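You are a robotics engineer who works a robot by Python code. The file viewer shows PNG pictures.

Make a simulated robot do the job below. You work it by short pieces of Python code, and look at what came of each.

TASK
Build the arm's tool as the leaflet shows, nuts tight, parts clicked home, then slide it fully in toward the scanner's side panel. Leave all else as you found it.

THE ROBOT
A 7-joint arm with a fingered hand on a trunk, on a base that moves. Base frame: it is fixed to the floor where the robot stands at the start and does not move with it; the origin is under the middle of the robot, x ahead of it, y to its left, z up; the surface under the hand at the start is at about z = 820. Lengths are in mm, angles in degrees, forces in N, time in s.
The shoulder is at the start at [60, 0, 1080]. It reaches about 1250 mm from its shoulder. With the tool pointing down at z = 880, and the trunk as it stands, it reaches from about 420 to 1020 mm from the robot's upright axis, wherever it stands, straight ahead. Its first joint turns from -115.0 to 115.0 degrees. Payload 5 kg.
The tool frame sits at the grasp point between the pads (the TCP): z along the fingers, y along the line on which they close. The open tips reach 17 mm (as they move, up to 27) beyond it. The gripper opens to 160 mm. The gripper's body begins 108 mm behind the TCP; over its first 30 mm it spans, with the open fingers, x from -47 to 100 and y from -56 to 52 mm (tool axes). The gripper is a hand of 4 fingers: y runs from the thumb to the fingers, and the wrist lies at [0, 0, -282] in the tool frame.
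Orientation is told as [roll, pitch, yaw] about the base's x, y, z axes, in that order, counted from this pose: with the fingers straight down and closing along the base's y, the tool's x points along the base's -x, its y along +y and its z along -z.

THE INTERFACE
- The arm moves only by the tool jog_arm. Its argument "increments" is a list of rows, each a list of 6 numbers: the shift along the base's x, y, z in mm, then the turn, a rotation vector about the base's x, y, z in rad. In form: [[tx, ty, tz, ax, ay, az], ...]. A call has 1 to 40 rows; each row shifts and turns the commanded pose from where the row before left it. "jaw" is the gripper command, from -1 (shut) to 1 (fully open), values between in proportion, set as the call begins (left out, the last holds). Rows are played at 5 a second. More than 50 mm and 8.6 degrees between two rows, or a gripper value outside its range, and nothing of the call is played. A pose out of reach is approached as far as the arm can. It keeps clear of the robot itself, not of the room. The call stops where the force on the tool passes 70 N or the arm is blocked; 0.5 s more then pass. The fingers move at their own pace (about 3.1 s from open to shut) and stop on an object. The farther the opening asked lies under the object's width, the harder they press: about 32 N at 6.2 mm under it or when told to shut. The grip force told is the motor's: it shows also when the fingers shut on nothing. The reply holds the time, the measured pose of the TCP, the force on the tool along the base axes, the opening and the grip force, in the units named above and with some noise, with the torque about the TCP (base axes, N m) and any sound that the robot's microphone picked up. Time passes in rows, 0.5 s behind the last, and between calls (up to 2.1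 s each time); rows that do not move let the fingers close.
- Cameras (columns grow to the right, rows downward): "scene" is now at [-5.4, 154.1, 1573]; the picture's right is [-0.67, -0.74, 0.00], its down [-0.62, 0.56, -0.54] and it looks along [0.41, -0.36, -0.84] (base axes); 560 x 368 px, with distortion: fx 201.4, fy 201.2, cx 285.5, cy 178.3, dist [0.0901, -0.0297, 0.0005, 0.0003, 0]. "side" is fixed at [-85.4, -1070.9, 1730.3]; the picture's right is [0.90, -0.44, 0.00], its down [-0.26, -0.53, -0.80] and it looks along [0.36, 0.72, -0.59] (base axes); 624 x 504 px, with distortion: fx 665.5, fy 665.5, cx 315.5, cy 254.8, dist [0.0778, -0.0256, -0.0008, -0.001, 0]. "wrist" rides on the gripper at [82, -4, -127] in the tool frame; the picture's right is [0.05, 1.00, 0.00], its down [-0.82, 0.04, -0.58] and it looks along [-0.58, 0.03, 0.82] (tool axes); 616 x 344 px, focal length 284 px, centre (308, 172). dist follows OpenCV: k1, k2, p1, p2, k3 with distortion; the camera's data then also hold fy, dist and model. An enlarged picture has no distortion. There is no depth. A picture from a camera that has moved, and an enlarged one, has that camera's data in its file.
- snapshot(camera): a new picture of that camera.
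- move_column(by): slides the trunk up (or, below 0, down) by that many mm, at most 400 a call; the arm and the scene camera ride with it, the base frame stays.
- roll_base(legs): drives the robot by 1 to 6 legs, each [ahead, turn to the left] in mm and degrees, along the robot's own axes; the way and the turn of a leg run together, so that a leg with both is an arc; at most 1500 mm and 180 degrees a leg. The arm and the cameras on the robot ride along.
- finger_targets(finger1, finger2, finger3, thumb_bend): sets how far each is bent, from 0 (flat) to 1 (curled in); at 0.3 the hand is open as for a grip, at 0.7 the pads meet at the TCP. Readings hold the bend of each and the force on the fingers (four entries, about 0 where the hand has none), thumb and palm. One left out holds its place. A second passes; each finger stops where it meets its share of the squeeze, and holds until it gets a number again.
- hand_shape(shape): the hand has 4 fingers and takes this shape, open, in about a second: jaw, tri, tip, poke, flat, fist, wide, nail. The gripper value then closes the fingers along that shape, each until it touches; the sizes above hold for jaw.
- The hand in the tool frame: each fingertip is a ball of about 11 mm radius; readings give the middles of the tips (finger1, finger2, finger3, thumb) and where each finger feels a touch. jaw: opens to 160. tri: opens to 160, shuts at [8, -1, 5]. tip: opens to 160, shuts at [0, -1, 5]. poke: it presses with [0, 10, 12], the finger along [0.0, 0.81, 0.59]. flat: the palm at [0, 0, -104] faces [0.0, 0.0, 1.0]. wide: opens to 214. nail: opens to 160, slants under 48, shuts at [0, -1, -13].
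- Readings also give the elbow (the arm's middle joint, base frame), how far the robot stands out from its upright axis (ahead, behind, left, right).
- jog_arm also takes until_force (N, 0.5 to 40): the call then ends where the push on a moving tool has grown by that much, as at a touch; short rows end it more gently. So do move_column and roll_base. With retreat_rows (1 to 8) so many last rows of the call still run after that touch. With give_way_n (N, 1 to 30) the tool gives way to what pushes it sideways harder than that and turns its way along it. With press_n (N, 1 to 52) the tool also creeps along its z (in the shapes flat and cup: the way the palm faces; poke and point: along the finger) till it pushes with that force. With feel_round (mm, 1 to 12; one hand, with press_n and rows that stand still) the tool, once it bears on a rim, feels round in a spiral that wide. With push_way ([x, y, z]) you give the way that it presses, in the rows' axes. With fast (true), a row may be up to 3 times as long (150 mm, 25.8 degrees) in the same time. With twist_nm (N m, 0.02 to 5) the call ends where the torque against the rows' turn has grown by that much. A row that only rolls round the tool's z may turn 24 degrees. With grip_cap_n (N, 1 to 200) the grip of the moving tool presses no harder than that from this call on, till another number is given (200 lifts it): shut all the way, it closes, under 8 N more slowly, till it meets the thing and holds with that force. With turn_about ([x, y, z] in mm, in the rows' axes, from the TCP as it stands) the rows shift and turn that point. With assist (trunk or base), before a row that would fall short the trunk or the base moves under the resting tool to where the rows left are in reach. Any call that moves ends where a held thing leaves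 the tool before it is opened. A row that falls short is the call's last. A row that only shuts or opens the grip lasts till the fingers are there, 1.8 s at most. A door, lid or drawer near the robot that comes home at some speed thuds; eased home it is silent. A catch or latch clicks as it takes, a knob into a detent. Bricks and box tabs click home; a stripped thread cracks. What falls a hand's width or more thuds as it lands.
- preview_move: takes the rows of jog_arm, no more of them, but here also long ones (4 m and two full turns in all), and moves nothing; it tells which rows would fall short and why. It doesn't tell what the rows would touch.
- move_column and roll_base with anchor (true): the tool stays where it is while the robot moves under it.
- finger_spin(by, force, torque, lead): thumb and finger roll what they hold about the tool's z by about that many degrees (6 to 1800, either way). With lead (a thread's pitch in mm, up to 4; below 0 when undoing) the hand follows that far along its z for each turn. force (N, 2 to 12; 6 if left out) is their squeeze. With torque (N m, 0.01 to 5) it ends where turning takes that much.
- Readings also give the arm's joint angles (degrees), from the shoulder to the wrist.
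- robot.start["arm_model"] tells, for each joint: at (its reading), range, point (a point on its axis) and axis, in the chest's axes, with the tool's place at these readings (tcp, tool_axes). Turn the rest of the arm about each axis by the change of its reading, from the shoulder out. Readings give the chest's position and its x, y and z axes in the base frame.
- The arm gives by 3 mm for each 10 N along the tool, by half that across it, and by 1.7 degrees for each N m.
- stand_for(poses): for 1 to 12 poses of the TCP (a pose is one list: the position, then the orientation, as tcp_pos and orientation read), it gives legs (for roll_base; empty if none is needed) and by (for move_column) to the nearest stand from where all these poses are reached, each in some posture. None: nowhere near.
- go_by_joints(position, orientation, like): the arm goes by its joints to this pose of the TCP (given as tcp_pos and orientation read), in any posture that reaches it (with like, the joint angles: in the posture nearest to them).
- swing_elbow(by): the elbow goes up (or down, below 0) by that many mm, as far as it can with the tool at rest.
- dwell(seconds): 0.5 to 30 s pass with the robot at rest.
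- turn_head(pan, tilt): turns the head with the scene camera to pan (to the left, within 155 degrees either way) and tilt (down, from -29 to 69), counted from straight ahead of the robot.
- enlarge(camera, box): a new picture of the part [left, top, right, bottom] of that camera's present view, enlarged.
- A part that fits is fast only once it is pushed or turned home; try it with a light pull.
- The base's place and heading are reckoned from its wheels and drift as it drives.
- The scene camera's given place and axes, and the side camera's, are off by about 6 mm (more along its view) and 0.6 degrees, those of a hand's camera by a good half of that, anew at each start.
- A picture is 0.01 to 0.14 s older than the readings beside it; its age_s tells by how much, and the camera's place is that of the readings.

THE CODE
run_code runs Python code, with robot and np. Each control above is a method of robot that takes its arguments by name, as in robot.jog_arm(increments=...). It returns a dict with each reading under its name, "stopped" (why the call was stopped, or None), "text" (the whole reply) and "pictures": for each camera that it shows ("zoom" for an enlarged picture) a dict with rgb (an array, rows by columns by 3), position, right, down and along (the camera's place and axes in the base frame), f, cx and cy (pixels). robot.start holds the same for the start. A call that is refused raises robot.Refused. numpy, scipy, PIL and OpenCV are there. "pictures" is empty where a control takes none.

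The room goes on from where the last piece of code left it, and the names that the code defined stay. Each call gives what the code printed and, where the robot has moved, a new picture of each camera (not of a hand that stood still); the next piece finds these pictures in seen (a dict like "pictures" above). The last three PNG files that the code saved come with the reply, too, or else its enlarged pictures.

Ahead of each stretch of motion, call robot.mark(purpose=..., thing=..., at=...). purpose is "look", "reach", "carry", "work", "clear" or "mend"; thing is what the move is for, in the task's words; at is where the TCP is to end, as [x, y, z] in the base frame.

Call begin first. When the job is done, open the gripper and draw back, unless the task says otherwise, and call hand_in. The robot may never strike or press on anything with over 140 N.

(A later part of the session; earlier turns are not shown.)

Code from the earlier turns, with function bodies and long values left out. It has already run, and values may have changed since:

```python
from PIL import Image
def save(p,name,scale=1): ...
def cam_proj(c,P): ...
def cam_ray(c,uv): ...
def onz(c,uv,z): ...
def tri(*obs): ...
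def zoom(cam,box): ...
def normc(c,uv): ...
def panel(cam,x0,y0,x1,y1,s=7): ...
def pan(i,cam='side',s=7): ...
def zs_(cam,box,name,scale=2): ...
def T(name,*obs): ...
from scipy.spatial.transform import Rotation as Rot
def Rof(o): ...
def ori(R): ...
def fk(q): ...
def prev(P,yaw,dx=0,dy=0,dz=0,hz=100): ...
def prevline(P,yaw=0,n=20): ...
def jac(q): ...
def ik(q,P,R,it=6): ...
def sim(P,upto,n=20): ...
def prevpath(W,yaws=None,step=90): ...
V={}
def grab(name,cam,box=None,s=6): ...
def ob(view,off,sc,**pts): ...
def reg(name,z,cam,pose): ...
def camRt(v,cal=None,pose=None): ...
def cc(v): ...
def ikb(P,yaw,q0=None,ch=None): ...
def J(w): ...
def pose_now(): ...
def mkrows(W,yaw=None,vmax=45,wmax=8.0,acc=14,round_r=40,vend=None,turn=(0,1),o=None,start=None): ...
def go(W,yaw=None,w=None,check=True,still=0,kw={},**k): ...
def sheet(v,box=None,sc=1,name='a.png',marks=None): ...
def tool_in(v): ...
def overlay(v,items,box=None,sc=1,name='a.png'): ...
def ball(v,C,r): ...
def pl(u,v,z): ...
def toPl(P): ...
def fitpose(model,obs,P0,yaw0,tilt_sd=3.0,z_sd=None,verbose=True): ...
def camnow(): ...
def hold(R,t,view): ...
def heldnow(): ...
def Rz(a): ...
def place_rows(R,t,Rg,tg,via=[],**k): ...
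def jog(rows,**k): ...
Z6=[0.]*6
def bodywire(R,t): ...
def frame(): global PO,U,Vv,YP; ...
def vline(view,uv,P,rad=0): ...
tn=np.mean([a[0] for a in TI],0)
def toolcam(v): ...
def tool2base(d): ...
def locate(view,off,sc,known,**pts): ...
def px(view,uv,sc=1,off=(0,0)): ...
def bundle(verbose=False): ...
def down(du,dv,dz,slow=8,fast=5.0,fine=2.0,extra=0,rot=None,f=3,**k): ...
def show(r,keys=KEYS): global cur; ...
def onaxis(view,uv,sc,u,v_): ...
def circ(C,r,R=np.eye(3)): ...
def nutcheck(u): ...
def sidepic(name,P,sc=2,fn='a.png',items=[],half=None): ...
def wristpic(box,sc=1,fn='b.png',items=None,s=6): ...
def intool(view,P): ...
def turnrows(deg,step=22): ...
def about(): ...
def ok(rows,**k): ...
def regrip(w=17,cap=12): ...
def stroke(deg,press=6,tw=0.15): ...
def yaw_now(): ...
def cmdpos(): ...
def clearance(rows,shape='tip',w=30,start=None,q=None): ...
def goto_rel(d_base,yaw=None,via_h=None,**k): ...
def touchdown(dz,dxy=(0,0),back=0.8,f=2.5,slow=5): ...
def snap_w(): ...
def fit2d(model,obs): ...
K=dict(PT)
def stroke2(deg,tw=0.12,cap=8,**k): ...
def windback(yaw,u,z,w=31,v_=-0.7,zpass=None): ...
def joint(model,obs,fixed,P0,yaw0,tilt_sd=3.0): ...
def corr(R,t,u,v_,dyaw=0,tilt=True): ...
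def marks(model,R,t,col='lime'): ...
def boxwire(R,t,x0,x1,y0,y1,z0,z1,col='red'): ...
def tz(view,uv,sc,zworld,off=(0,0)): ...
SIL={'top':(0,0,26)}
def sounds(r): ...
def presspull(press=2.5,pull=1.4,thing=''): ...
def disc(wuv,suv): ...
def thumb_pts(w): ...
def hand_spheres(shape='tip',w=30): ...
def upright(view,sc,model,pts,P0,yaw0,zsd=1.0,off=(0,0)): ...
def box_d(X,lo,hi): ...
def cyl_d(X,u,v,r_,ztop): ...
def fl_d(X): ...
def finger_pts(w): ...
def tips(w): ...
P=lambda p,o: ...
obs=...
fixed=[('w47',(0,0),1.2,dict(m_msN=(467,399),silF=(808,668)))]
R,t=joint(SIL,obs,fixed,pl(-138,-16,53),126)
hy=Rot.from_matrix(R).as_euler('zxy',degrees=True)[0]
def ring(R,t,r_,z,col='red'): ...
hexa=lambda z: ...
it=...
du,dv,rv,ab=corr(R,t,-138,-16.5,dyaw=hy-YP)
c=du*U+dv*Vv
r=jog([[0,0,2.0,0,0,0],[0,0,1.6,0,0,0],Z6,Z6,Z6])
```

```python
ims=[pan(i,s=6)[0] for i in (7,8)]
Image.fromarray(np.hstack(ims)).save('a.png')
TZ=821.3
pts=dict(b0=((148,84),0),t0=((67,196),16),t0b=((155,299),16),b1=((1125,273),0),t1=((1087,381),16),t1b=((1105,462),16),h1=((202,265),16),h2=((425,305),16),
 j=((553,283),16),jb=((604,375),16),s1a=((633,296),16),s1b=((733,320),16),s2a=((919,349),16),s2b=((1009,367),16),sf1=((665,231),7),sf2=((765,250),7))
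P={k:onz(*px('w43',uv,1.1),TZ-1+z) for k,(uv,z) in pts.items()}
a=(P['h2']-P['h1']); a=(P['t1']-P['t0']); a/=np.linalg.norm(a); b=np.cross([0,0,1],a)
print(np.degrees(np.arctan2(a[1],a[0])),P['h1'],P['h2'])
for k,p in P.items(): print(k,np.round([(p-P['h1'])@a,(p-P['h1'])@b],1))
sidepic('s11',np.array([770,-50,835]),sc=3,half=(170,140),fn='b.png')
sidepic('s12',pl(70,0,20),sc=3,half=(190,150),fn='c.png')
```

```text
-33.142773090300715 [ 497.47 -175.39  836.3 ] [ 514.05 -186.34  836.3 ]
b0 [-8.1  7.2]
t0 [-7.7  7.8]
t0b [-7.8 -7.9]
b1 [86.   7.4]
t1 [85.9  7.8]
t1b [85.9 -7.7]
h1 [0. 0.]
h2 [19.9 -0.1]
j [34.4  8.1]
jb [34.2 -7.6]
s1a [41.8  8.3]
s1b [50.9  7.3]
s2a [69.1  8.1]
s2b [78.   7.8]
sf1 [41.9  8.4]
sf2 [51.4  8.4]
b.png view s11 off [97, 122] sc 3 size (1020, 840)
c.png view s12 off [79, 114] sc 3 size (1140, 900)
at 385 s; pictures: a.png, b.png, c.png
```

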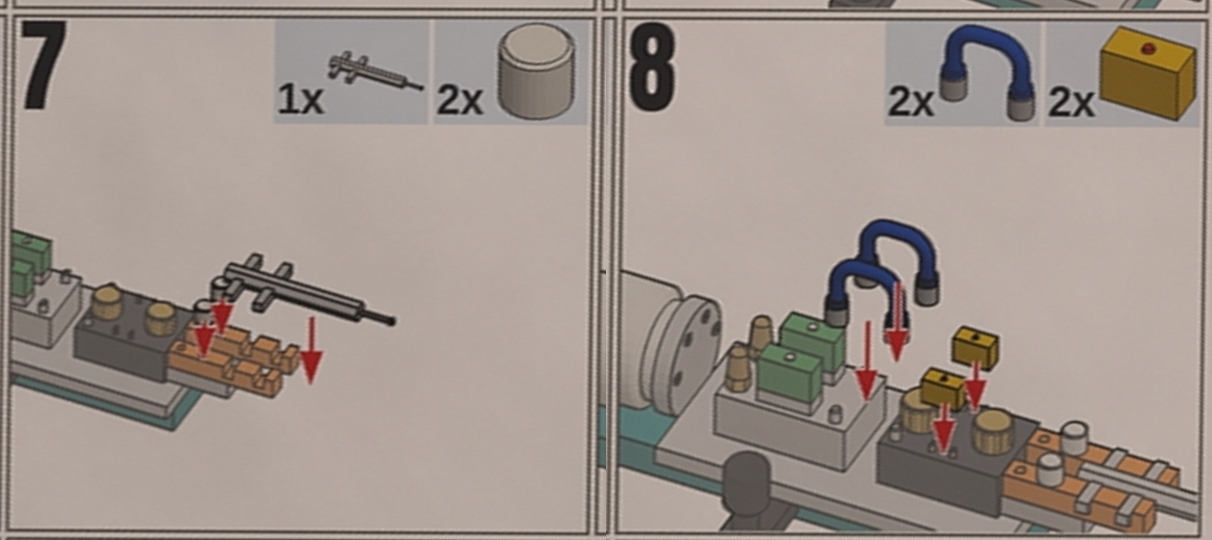

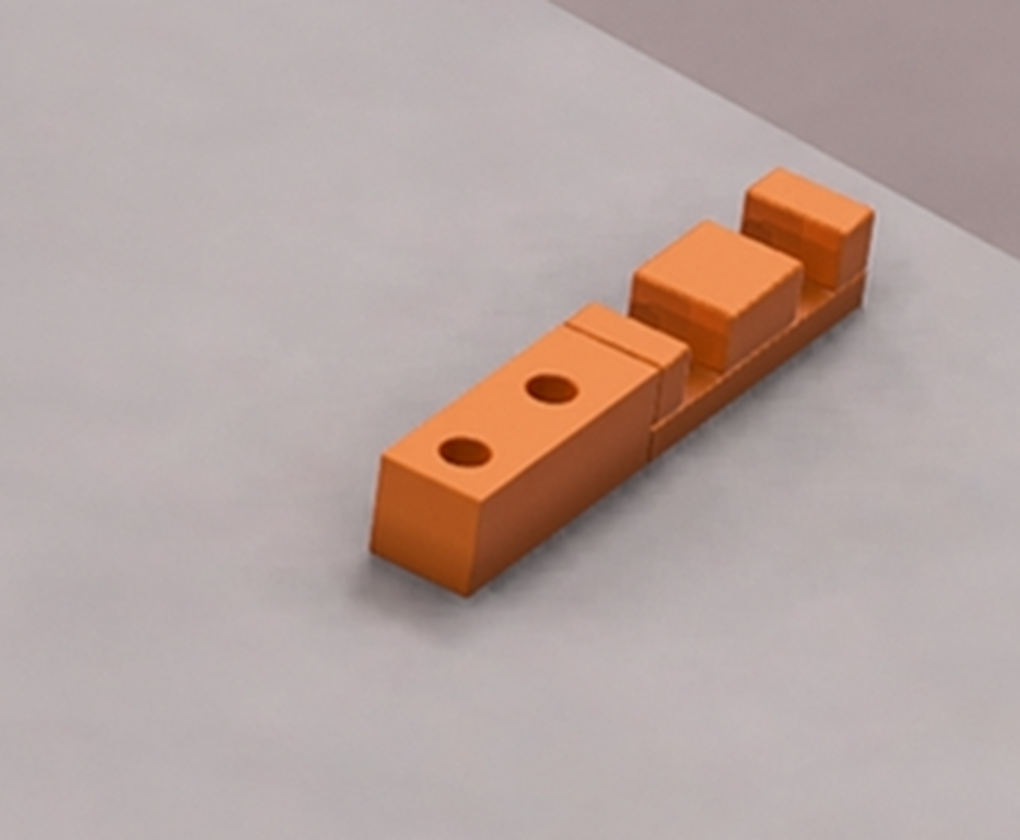

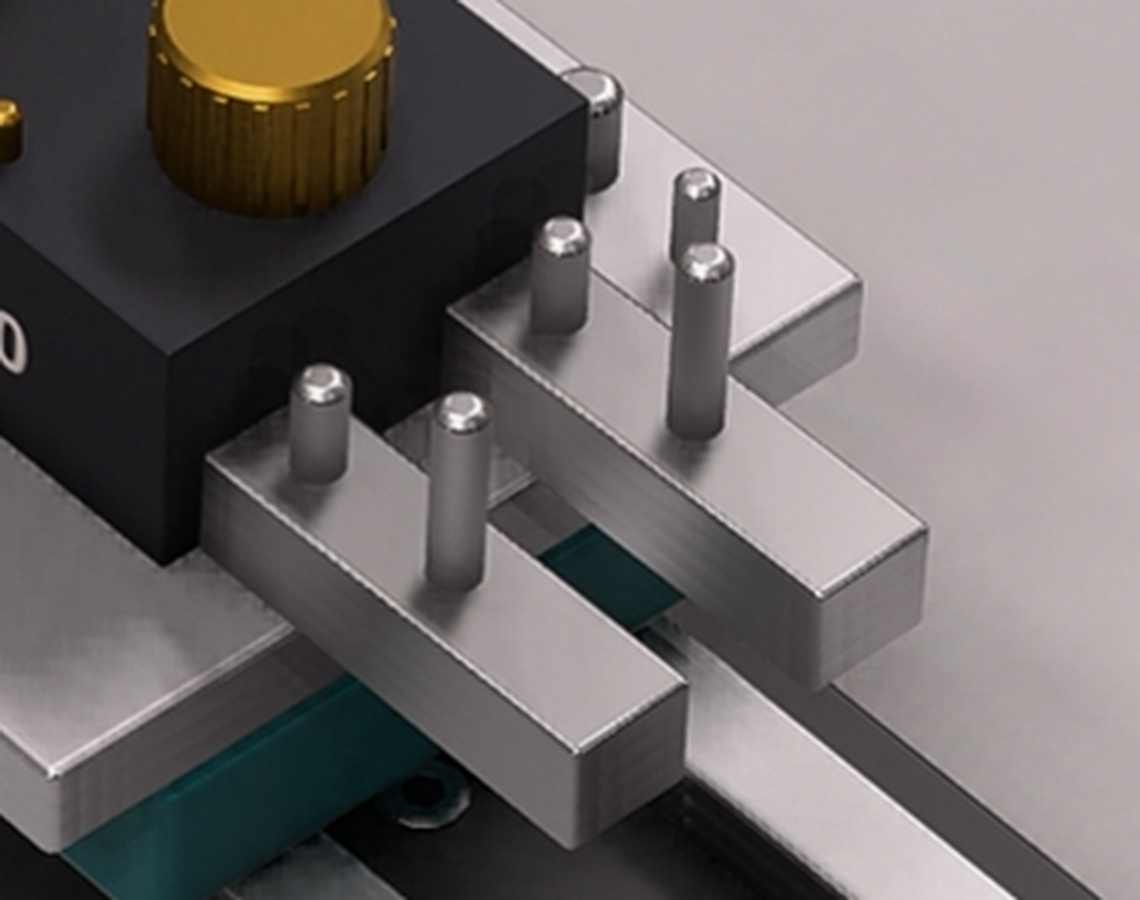

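```python
r=jog([[0.25,-0.4,0.7,0,0,0],Z6,Z6,Z6])
ORG={'h1':(0,0,16),'h2':(20,0,16),'tRN':(-8,-8,16),'tRF':(-8,8,16),'bRN':(-8,-8,0),'bRF':(-8,8,0),'tFN':(86,-8,16),'tFF':(86,8,16),'bFN':(86,-8,0),'bFF':(86,8,0),
     'jN':(34.3,-8,16),'jF':(34.3,8,16),'s1aN':(42,-8,16),'s1aF':(42,8,16),'s1bN':(51,-8,16),'s1bF':(51,8,16),'s2aN':(69,-8,16),'s2aF':(69,8,16),'s2bN':(78,-8,16),'s2bF':(78,8,16)}
yo=-33.1; O1=np.array([498.5,-174.8,TZ]); Rg=Rof([0,0,yo]); tg=O1+Rz(yo)@[36,0,18.5]-Rg@np.array([0,-1.2,0])
p0=np.array(cur['tcp_pos']); W=[p0+[0,0,45],p0+[90,-20,60],tg+[0,0,95],tg+[0,0,38]]
rows=mkrows(W,yo,o=[0,0],turn=(0.12,0.8),round_r=30); c=clearance(rows,w=16); print(robot.preview_move(increments=rows)['text'][:200])
if r['mean force'][2]<-1 and c>5:
    robot.mark(purpose='clear',thing='second silencer',at=[float(x) for x in p0])
    jog([Z6],jaw=J(16))
    robot.mark(purpose='reach',thing='first orange finger',at=[float(x) for x in tg])
    go(W,yo,o=[0,0],turn=(0.12,0.8),round_r=30)
    n=wristpic([260,20,360,180],sc=1.0)
    sidepic('s9',pl(-118,-10,45),sc=3,half=(170,140))
```

```text
tcp_pos: [310.8, -138.2, 928.6] | orientation: [3.7, -25.8, -57.3] | force: [0.6, -2.1, -1.3] | torque: [-0.03, 0.04, -0.01] | grip_force: 14.2 | finger forces: [0.0, 13.6, 0.0, 0.0, 13.8, 0.0] | in plate [-141.53  -17.15   55.62]
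  extra: {'mean force': [0.87, -1.6, -2.11], 'touch': [None, [1.1, 6.8, 4.7], None, [0.5, -6.2, 4.7]]}
clear {('hand', 'leaflet'): (95, 7), ('hand', 'flange'): (10, 0)} q end [  -1.   67.  -23.  101. -122.  -25.   58.]
every row is in reach
fingertips at the last pose, as now bent (base frame): [[572.0, -73.0, 894.0], [536.0, -183.0, 873.0], [623.0, -105.0, 894.0], [520.0, -207.0, 875.0]]
tcp_pos: [310.9, -138.7, 929.5] | orientation: [3.7, -25.8, -57.3] | force: [0.5, 0.3, -0.3] | torque: [0.0, 0.01, -0.01] | grip_force: 0.0 | finger forces: [0.0, 0.2, 0.0, 0.0, 0.1, 0.0] | in plate [-141.02  -17.17   56.52]
  extra: {'mean force': [0.25, -0.9, -0.5]}
tcp_pos: [528.2, -192.9, 876.0] | orientation: [-0.1, 0.1, -33.1] | force: [-0.4, 0.5, 0.5] | torque: [-0.02, 0.03, -0.02] | grip_force: 0.0 | finger forces: [0.0, 0.0, 0.0, 0.0, 0.0, 0.0] | in plate [-39.21 182.31   3.02]
b.png view w49 off [0, 0] sc 1.0 size (600, 960)
a.png view s9 off [103, 126] sc 3 size (1020, 840)
at 390 s; pictures: scene, wrist, side, b.png, a.png
```

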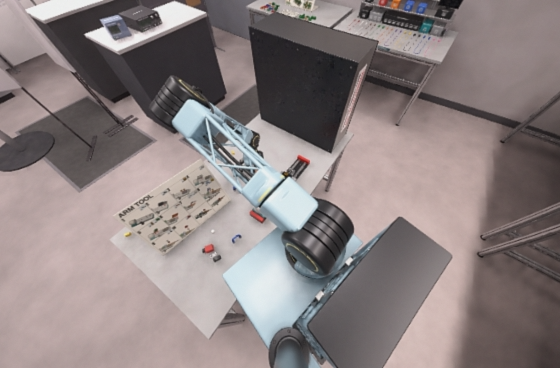

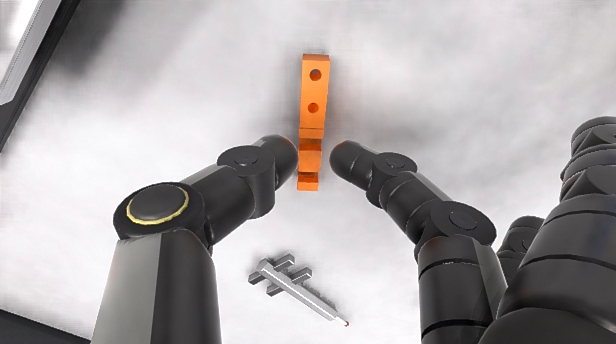

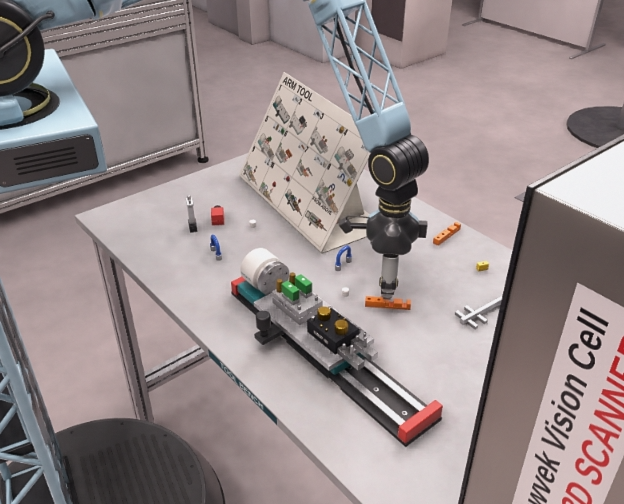

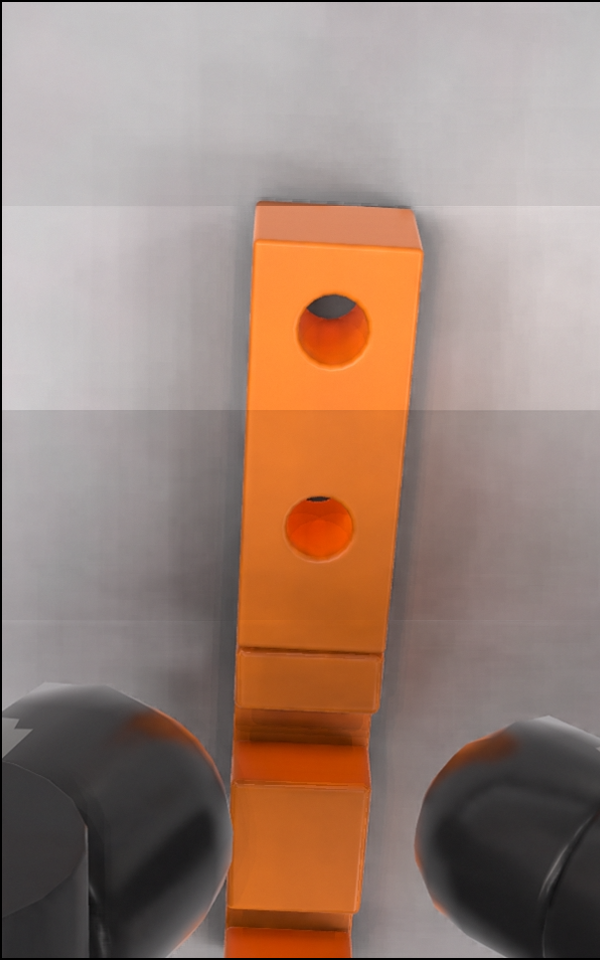

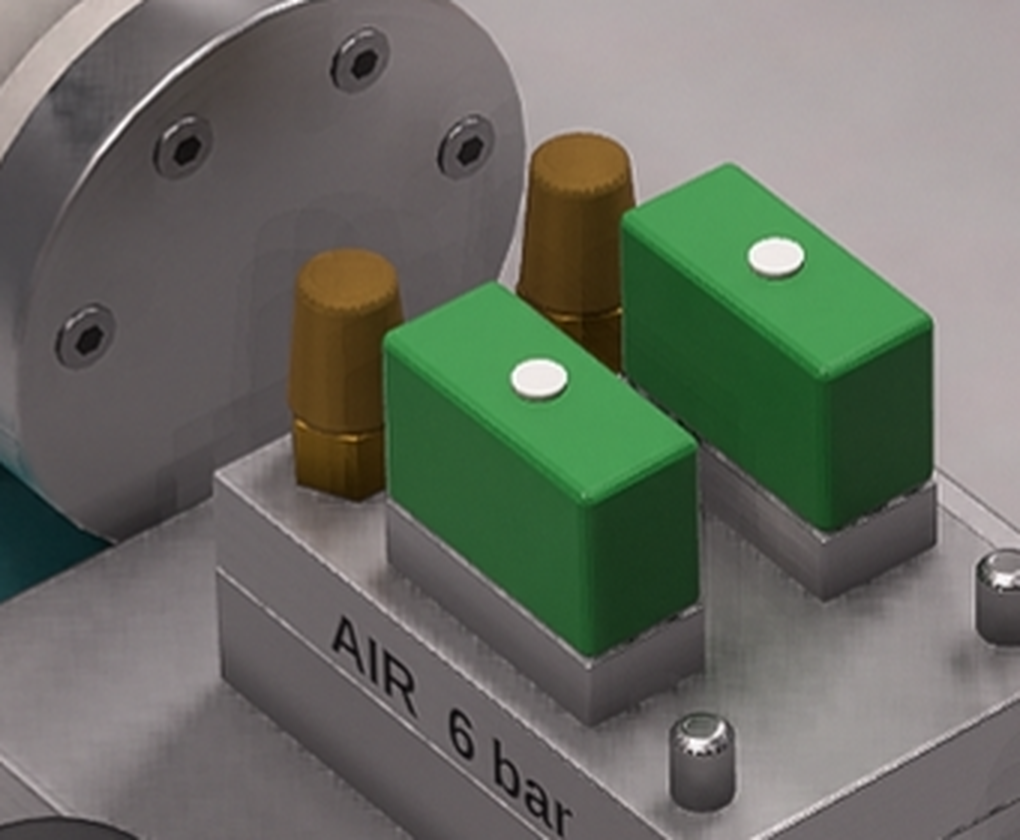

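```python
x=upright('w49',1,ORG,dict(h1=(333,330),h2=(319,528),tRN=(253,239),tRF=(424,249),bRN=(256,202),bRF=(414,209),jN=(237,649),jF=(384,653),s2aN=(228,909),s2aF=(359,913)),O1,yo)
def camtcp(v): return V[v]['position']-Rof(V[v]['ori'])@tn
tc=camtcp('w49'); print(tc,cur['tcp_pos'],yaw_now(),cur['joint angles'])
g=x[:3]+Rz(x[3])@[36,0,0]-Rof([0,0,x[3]])@np.array([0,-1.2,0]); d=g-tc; print('offset',d)
```

```text
pose [ 500.21 -175.23  820.06  -32.96] res [-0.0, 1.0, 0.0, -1.0, 0.0, 1.0, -1.0, 1.0, 0.0, -3.0, -1.0, -1.0, 0.0, -1.0, 1.0, 2.0, -1.0, -0.0, 1.0, 2.0]
[ 528.83 -193.08  877.02] [528.2, -192.9, 876.0] -33.1 [-9.3, 71.4, -34.6, 101.0, -107.2, -34.2, 50.3]
offset [  2.23  -0.73 -56.96]
at 390 s; pictures: none, as the robot has not moved
```

```python
def touchdown(dz,dxy=(0,0),back=0.8,f=2.5,slow=5,dyaw=0,**k):
    a=max(dz-slow,0); n=max(1,int(np.ceil(a/4.8))); m=max(1,min(n,4))
    rows=[[dxy[0]/m*(i<m),dxy[1]/m*(i<m),-a/n,0,0,np.radians(dyaw)/m*(i<m)] for i in range(n)]+[[0,0,-1.5,0,0,0]]*int(np.ceil((min(slow,dz)+4)/1.5))+[[0,0,back,0,0,0]]
    return jog(rows,until_force=f,retreat_rows=1,**k)
robot.mark(purpose='reach',thing='first orange finger',at=[float(x) for x in np.array(cur['tcp_pos'])+[d[0],d[1],-38]])
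r=touchdown(38.5,d[:2],jaw=J(30))
n=wristpic([260,50,370,200],sc=1.0)
```

```text
tcp_pos: [531.5, -194.4, 839.7] | orientation: [-0.1, 0.0, -33.1] | force: [0.4, -1.3, -0.3] | torque: [0.01, 0.01, 0.01] | grip_force: 0.1 | finger forces: [0.0, 0.0, 0.0, 0.1, 0.0, 0.0] | in plate [-37.01 185.19 -33.28]
  extra: {'a touch in row 12; it went on from row 14': ''}
b.png view w50 off [0, 0] sc 1.0 size (660, 900)
at 393 s; pictures: scene, wrist, side, b.png
```

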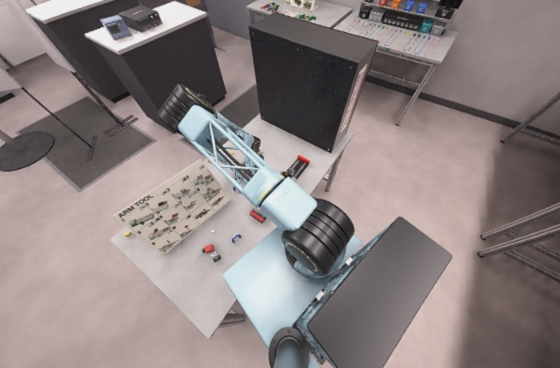

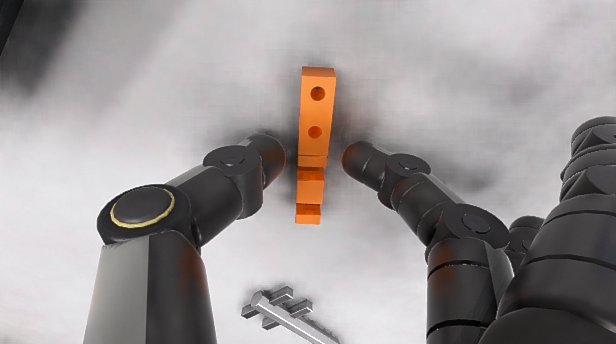

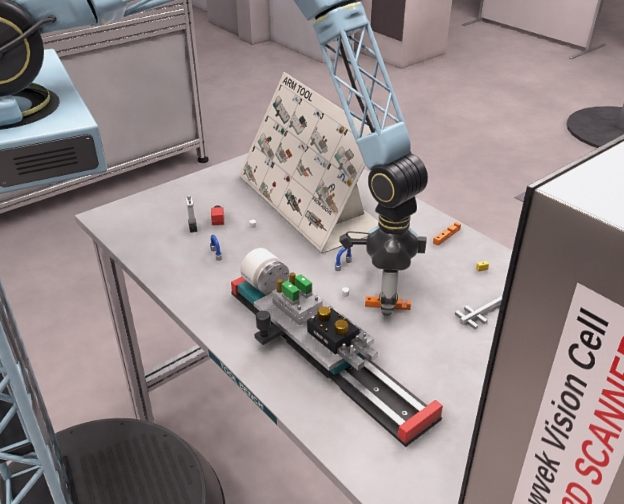

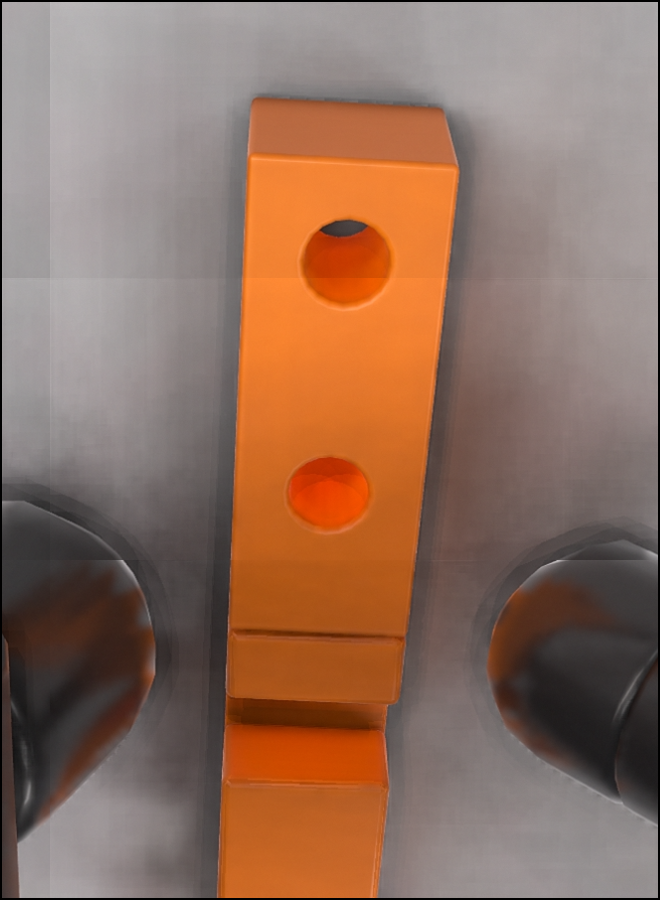

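```python
robot.mark(purpose='reach',thing='first orange finger',at=[float(x) for x in cur['tcp_pos']])
r=jog([Z6],jaw=-1,grip_cap_n=20); print(r['gripper_width'])
r=show(robot.finger_targets(finger1=0,finger3=0)); print(r['fingertips'])
yp=YP; tp=pl(50.2+37.7,16.6+1.2,14+18.4); p0=np.array(cur['tcp_pos'])
W=[p0+[0,0,50],p0*.55+tp*.45+[0,0,95],tp+[0,0,62],tp+[0,0,30]]
if r['finger forces'][1]>10:
    robot.mark(purpose='carry',thing='first orange finger',at=[float(x) for x in tp])
    r=go(W,yp,o=[0,0],turn=(0.15,0.8),round_r=30,vmax=36); print(cur['joint angles'])
    n=wristpic([220,40,390,240],sc=0.9)
    sidepic('s12',pl(85,10,35),sc=2.5,half=(230,180))
```

```text
tcp_pos: [531.5, -194.5, 839.5] | orientation: [-0.1, 0.0, -33.1] | force: [0.2, 1.0, -0.4] | torque: [-0.03, 0.02, -0.01] | grip_force: 20.5 | finger forces: [0.1, 18.2, 0.0, 0.0, 18.3, 0.0] | in plate [-36.91 185.16 -33.48]
  extra: {'mean force': [0.27, 0.08, 0.05], 'touch': [None, [-0.4, 7.9, 6.6], None, [0.2, -7.9, 3.4]]}
10.9
tcp_pos: [531.5, -194.4, 839.6] | orientation: [-0.1, 0.0, -33.1] | force: [-0.4, 0.4, -0.5] | torque: [-0.02, 0.01, -0.04] | grip_force: 18.6 | finger forces: [0.0, 18.2, 0.0, 0.1, 18.2, 0.0] | in plate [-37.01 185.19 -33.38]
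  extra: {'mean force': [0.26, -0.02, 0.13], 'touch': [None, [0.3, 8.0, 6.5], None, [-0.4, -8.1, 4.3]]}
[[29.5, 124.8, -15.5], [-0.3, 16.8, 7.0], [-30.8, 123.7, -14.3], [0.9, -17.3, 4.4]]
tcp_pos: [396.6, -352.7, 933.0] | orientation: [0.2, 0.1, -77.2] | force: [-0.6, 0.0, 0.2] | torque: [0.0, -0.02, 0.03] | grip_force: 18.2 | finger forces: [0.0, 18.1, 0.0, 0.0, 18.1, 0.0] | in plate [86.79 18.06 60.02]
  extra: {'touch': [None, [-0.2, 7.8, 5.6], None, [-0.4, -8.3, 4.0]]}
[2.6, 67.9, -42.8, 110.8, -99.6, -39.8, 67.8]
b.png view w51 off [0, 0] sc 0.9 size (918, 1080)
a.png view s12 off [41, 84] sc 2.5 size (1150, 900)
at 398 s; pictures: scene, wrist, side, b.png, a.png
```

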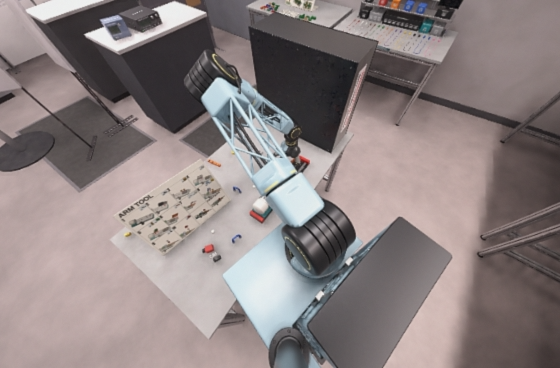

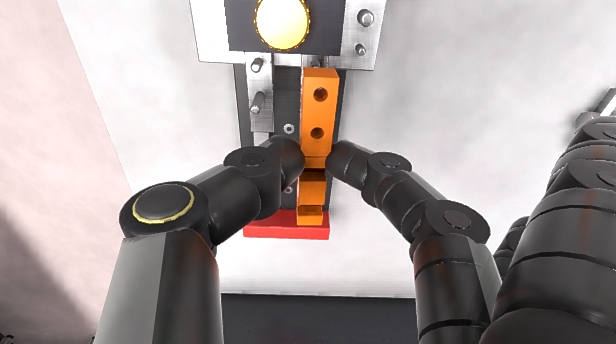

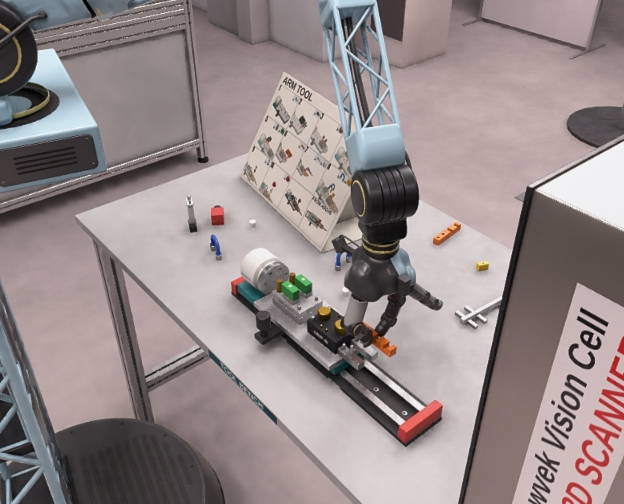

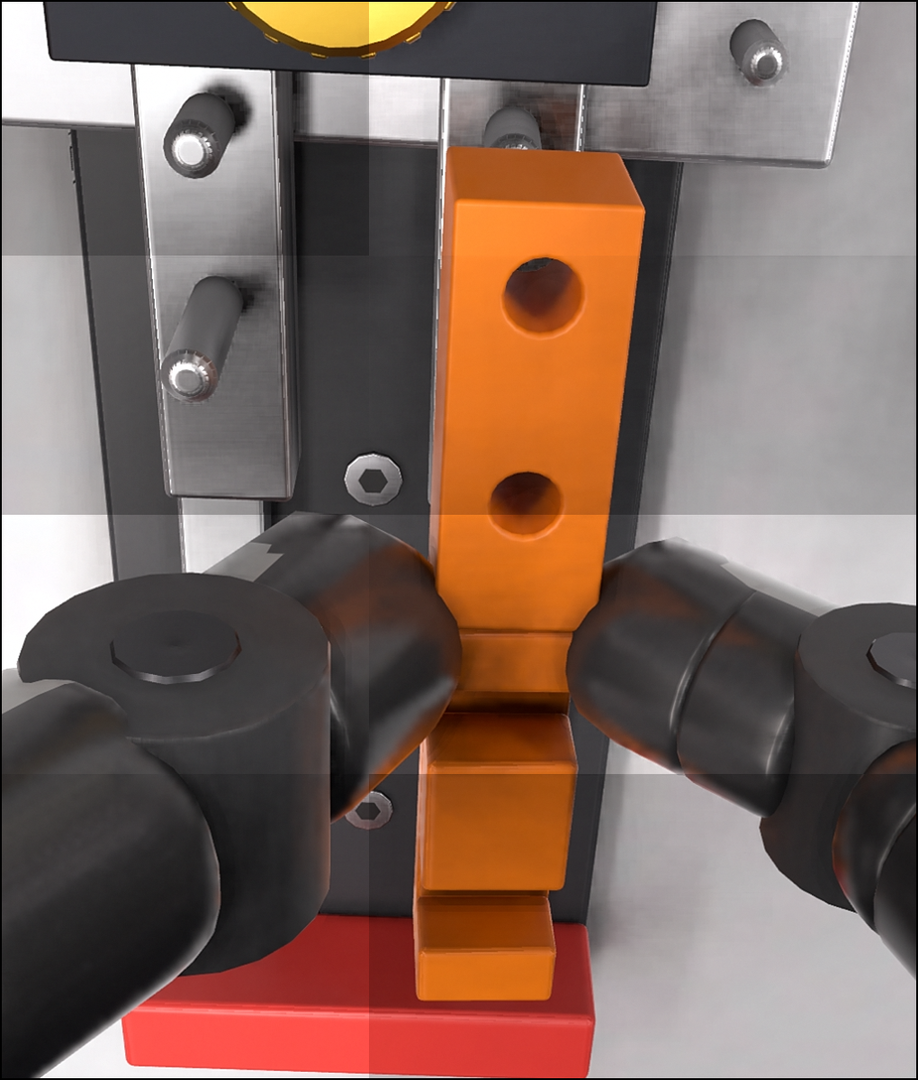

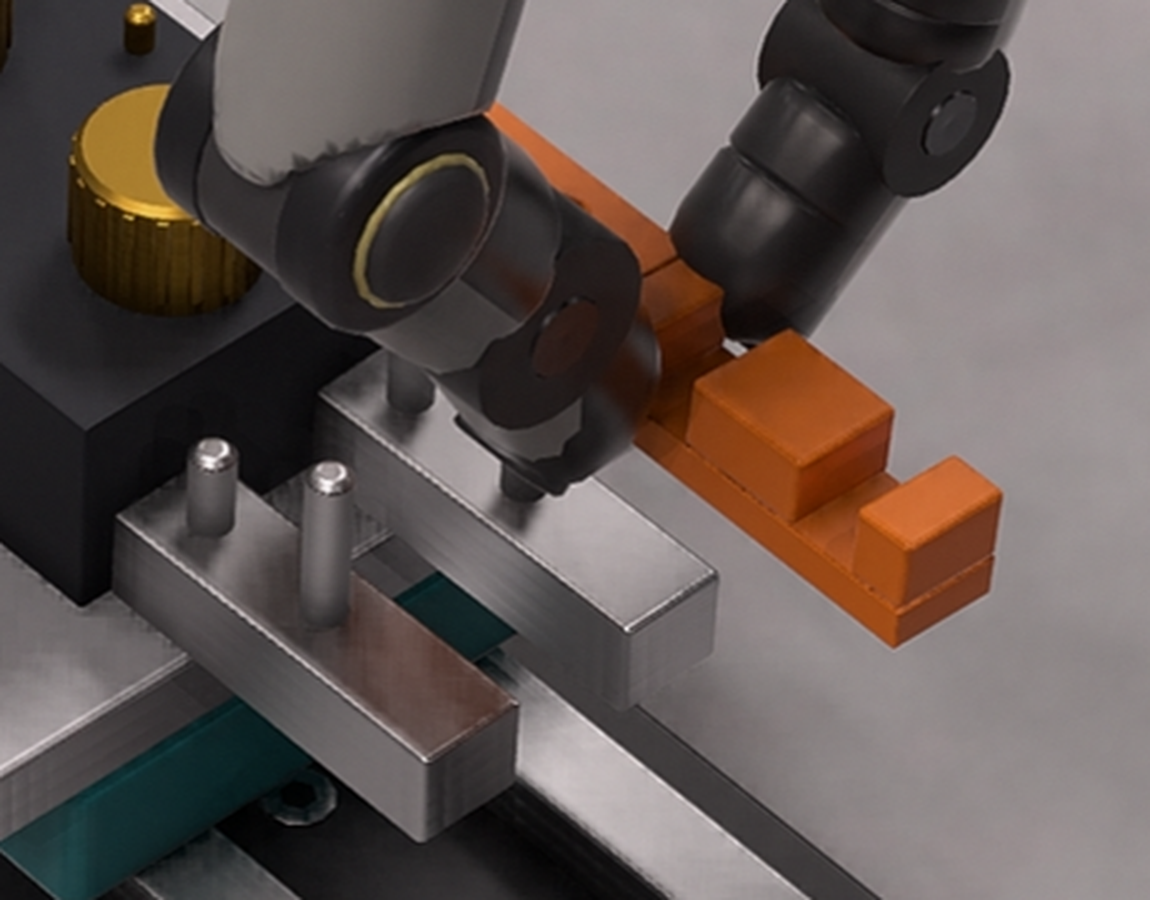

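```python
obs=[('w51',(0,0),.9,dict(h1=(543,298),h2=(526,505),tRN=(455,199),tRF=(645,207),bRN=(447,148),bRF=(621,153),tFN=(418,999),tFF=(551,1000),s2aN=(423,889),s2aF=(563,890))),
     ('s12',(41,84),2.5,dict(bFN=(893,649),bFF=(990,592),tFN=(906,549),tFF=(1004,493),s2bF=(955,455),s2aN=(800,466),s2aF=(895,410),s1bF=(789,329),s1bN=(692,384)))]
fixed=[('w51',(0,0),.9,dict(q_dN=(190,149),q_sN=(187,380),mpin2=(765,65),q_cFN=(50,58),q_cFF=(649,85)))]
R,t=joint(ORG,obs,fixed,pl(50,17,43),YP)
print(corr(R,t,50.2,16.7)); print(toPl(t+R@[20,0,0]))
print(cam_proj(cc('s12'),np.array([K['q_dN'],K['q_sN']]))*2.5-np.array([41,84])*2.5)
```

```text
in plate [51.44 17.65 43.02] dyaw -0.24 tilt [-0.13  2.61] sd [0.11 0.12 0.26 0.23 0.32 0.1 ] cam [-0.26  0.72  1.08]
 res {'w51:bRN': [0.0, -5.1], 's12:bFN': [-0.7, 1.5], 's12:s2aF': [2.1, 0.2], 'w51:mpin2': [2.5, -3.4]}
(np.float64(-1.2404724547352401), np.float64(-0.9530639119347555), array([ 0.  , -0.05,  0.  ]), [-8.371582753234236, 34.34859561027167, -17.001457326998207])
[71.44 17.57 42.86]
[[211.82 449.65]
 [329.57 472.99]]
at 398 s; pictures: none, as the robot has not moved
```

```python
du,dv,rv,ab=corr(R,t,50.25,16.7)
c=du*U+dv*Vv
robot.mark(purpose='carry',thing='first orange finger',at=[float(x) for x in np.array(cur['tcp_pos'])+c-[0,0,29]])
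rows=[[c[0]/2,c[1]/2,-1.5,*(rv/2)]]*2+[[0,0,-2,0,0,0]]*3+[[0,0,-3,0,0,0]]*2+[[0,0,-2,0,0,0]]*9
r=jog(rows,until_force=9,turn_about=ab); print(sounds(r))
n=wristpic([220,60,390,200],sc=0.9)
sidepic('s12',pl(85,10,35),sc=2.5,half=(230,180),items=boxwire(Rz(YP),pl(50.2,16.7,14),-8,86,-8,8,0,16))
```

```text
tcp_pos: [395.2, -355.5, 907.0] | orientation: [2.7, -0.5, -76.6] | force: [1.3, -3.9, 3.4] | torque: [-0.04, 0.01, -0.03] | grip_force: 17.9 | finger forces: [0.0, 17.7, 0.0, 0.0, 17.5, 0.0] | in plate [89.2  16.07 34.02]
STOPPED: stopped in row 16: the force on the tool changed by as much as was asked; the commanded po
  extra: {'touch': [None, [0.3, 8.0, 4.4], None, [-0.4, -8.3, 3.4]]}
[]
b.png view w52 off [0, 0] sc 0.9 size (918, 756)
a.png view s12 off [41, 84] sc 2.5 size (1150, 900)
at 402 s; pictures: scene, wrist, side, b.png, a.png
```

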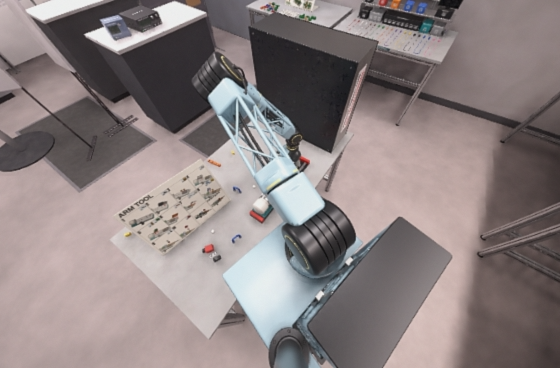

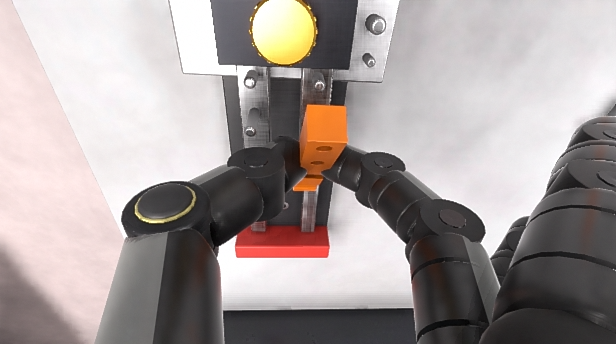

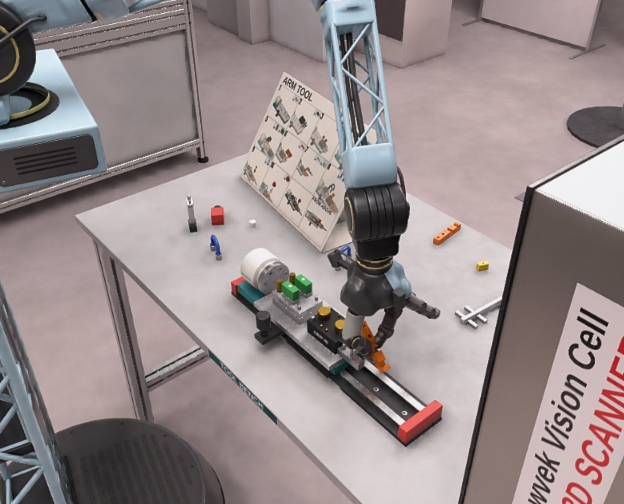

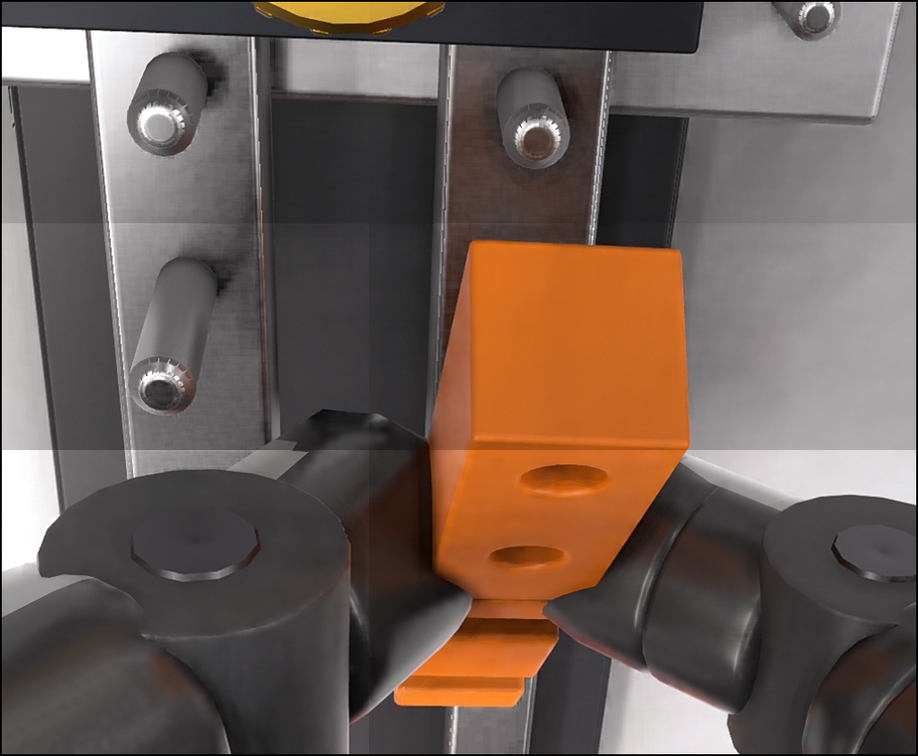

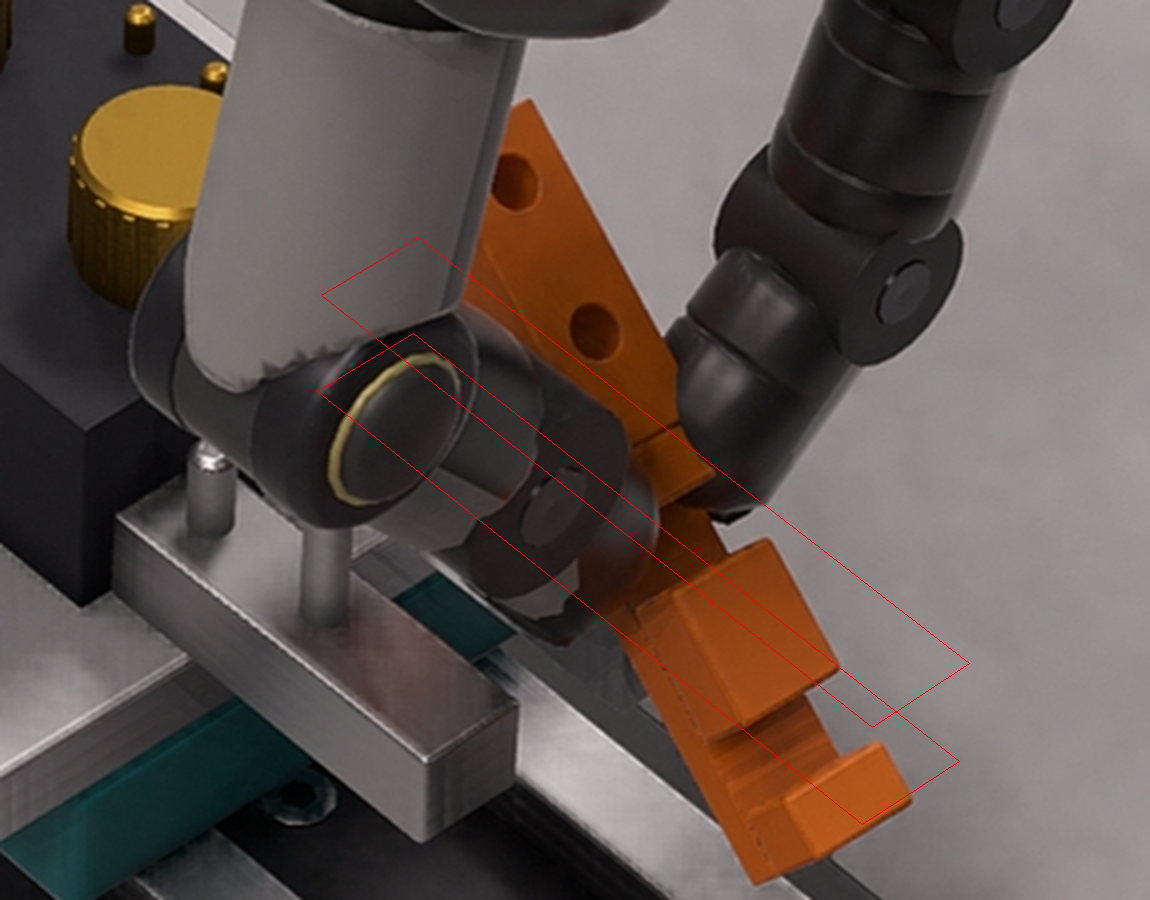

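```python
p0=np.array(cur['tcp_pos']); q=pl(90,125,0); q[2]=839.6
robot.mark(purpose='mend',thing='first orange finger',at=[float(x) for x in q])
r=go([p0+[0,0,42],np.r_[(p0[:2]+q[:2]*3)/4,p0[2]+42],q+[0,0,36]],YP,o=[0,0],round_r=35,vmax=30,turn=(0.2,0.9))
rows=[[*(-U[:2]*1.2),-4.4,0,0,0]]*7+[[0,0,-1.5,0,0,0]]*6+[[0,0,0.8,0,0,0]]
r=jog(rows,until_force=6,retreat_rows=1)
n=wristpic([220,40,390,240],sc=0.9)
sidepic('s13',q,sc=2.5,half=(230,180))
```

```text
tcp_pos: [499.2, -329.6, 876.3] | orientation: [0.2, 0.0, -77.1] | force: [0.1, -0.2, -0.6] | torque: [0.0, -0.01, 0.03] | grip_force: 17.0 | finger forces: [0.0, 16.9, 0.1, 0.0, 16.8, 0.0] | in plate [ 87.42 123.23   3.32]
  extra: {'touch': [None, [-0.3, 7.8, 5.6], None, [0.4, -7.7, 2.8]]}
tcp_pos: [498.5, -318.9, 837.1] | orientation: [0.2, -0.1, -77.1] | force: [-0.1, 0.1, 2.6] | torque: [-0.02, 0.07, -0.03] | grip_force: 18.3 | finger forces: [0.0, 17.0, 0.0, 0.0, 19.2, 0.0] | in plate [ 76.84 124.96 -35.88]
  extra: {'touch': [None, [0.2, 7.7, 5.1], None, [-0.1, -9.4, 4.8]]}
b.png view w53 off [0, 0] sc 0.9 size (918, 1080)
a.png view s13 off [39, 81] sc 2.5 size (1150, 900)
at 407 s; pictures: scene, wrist, side, b.png, a.png
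```

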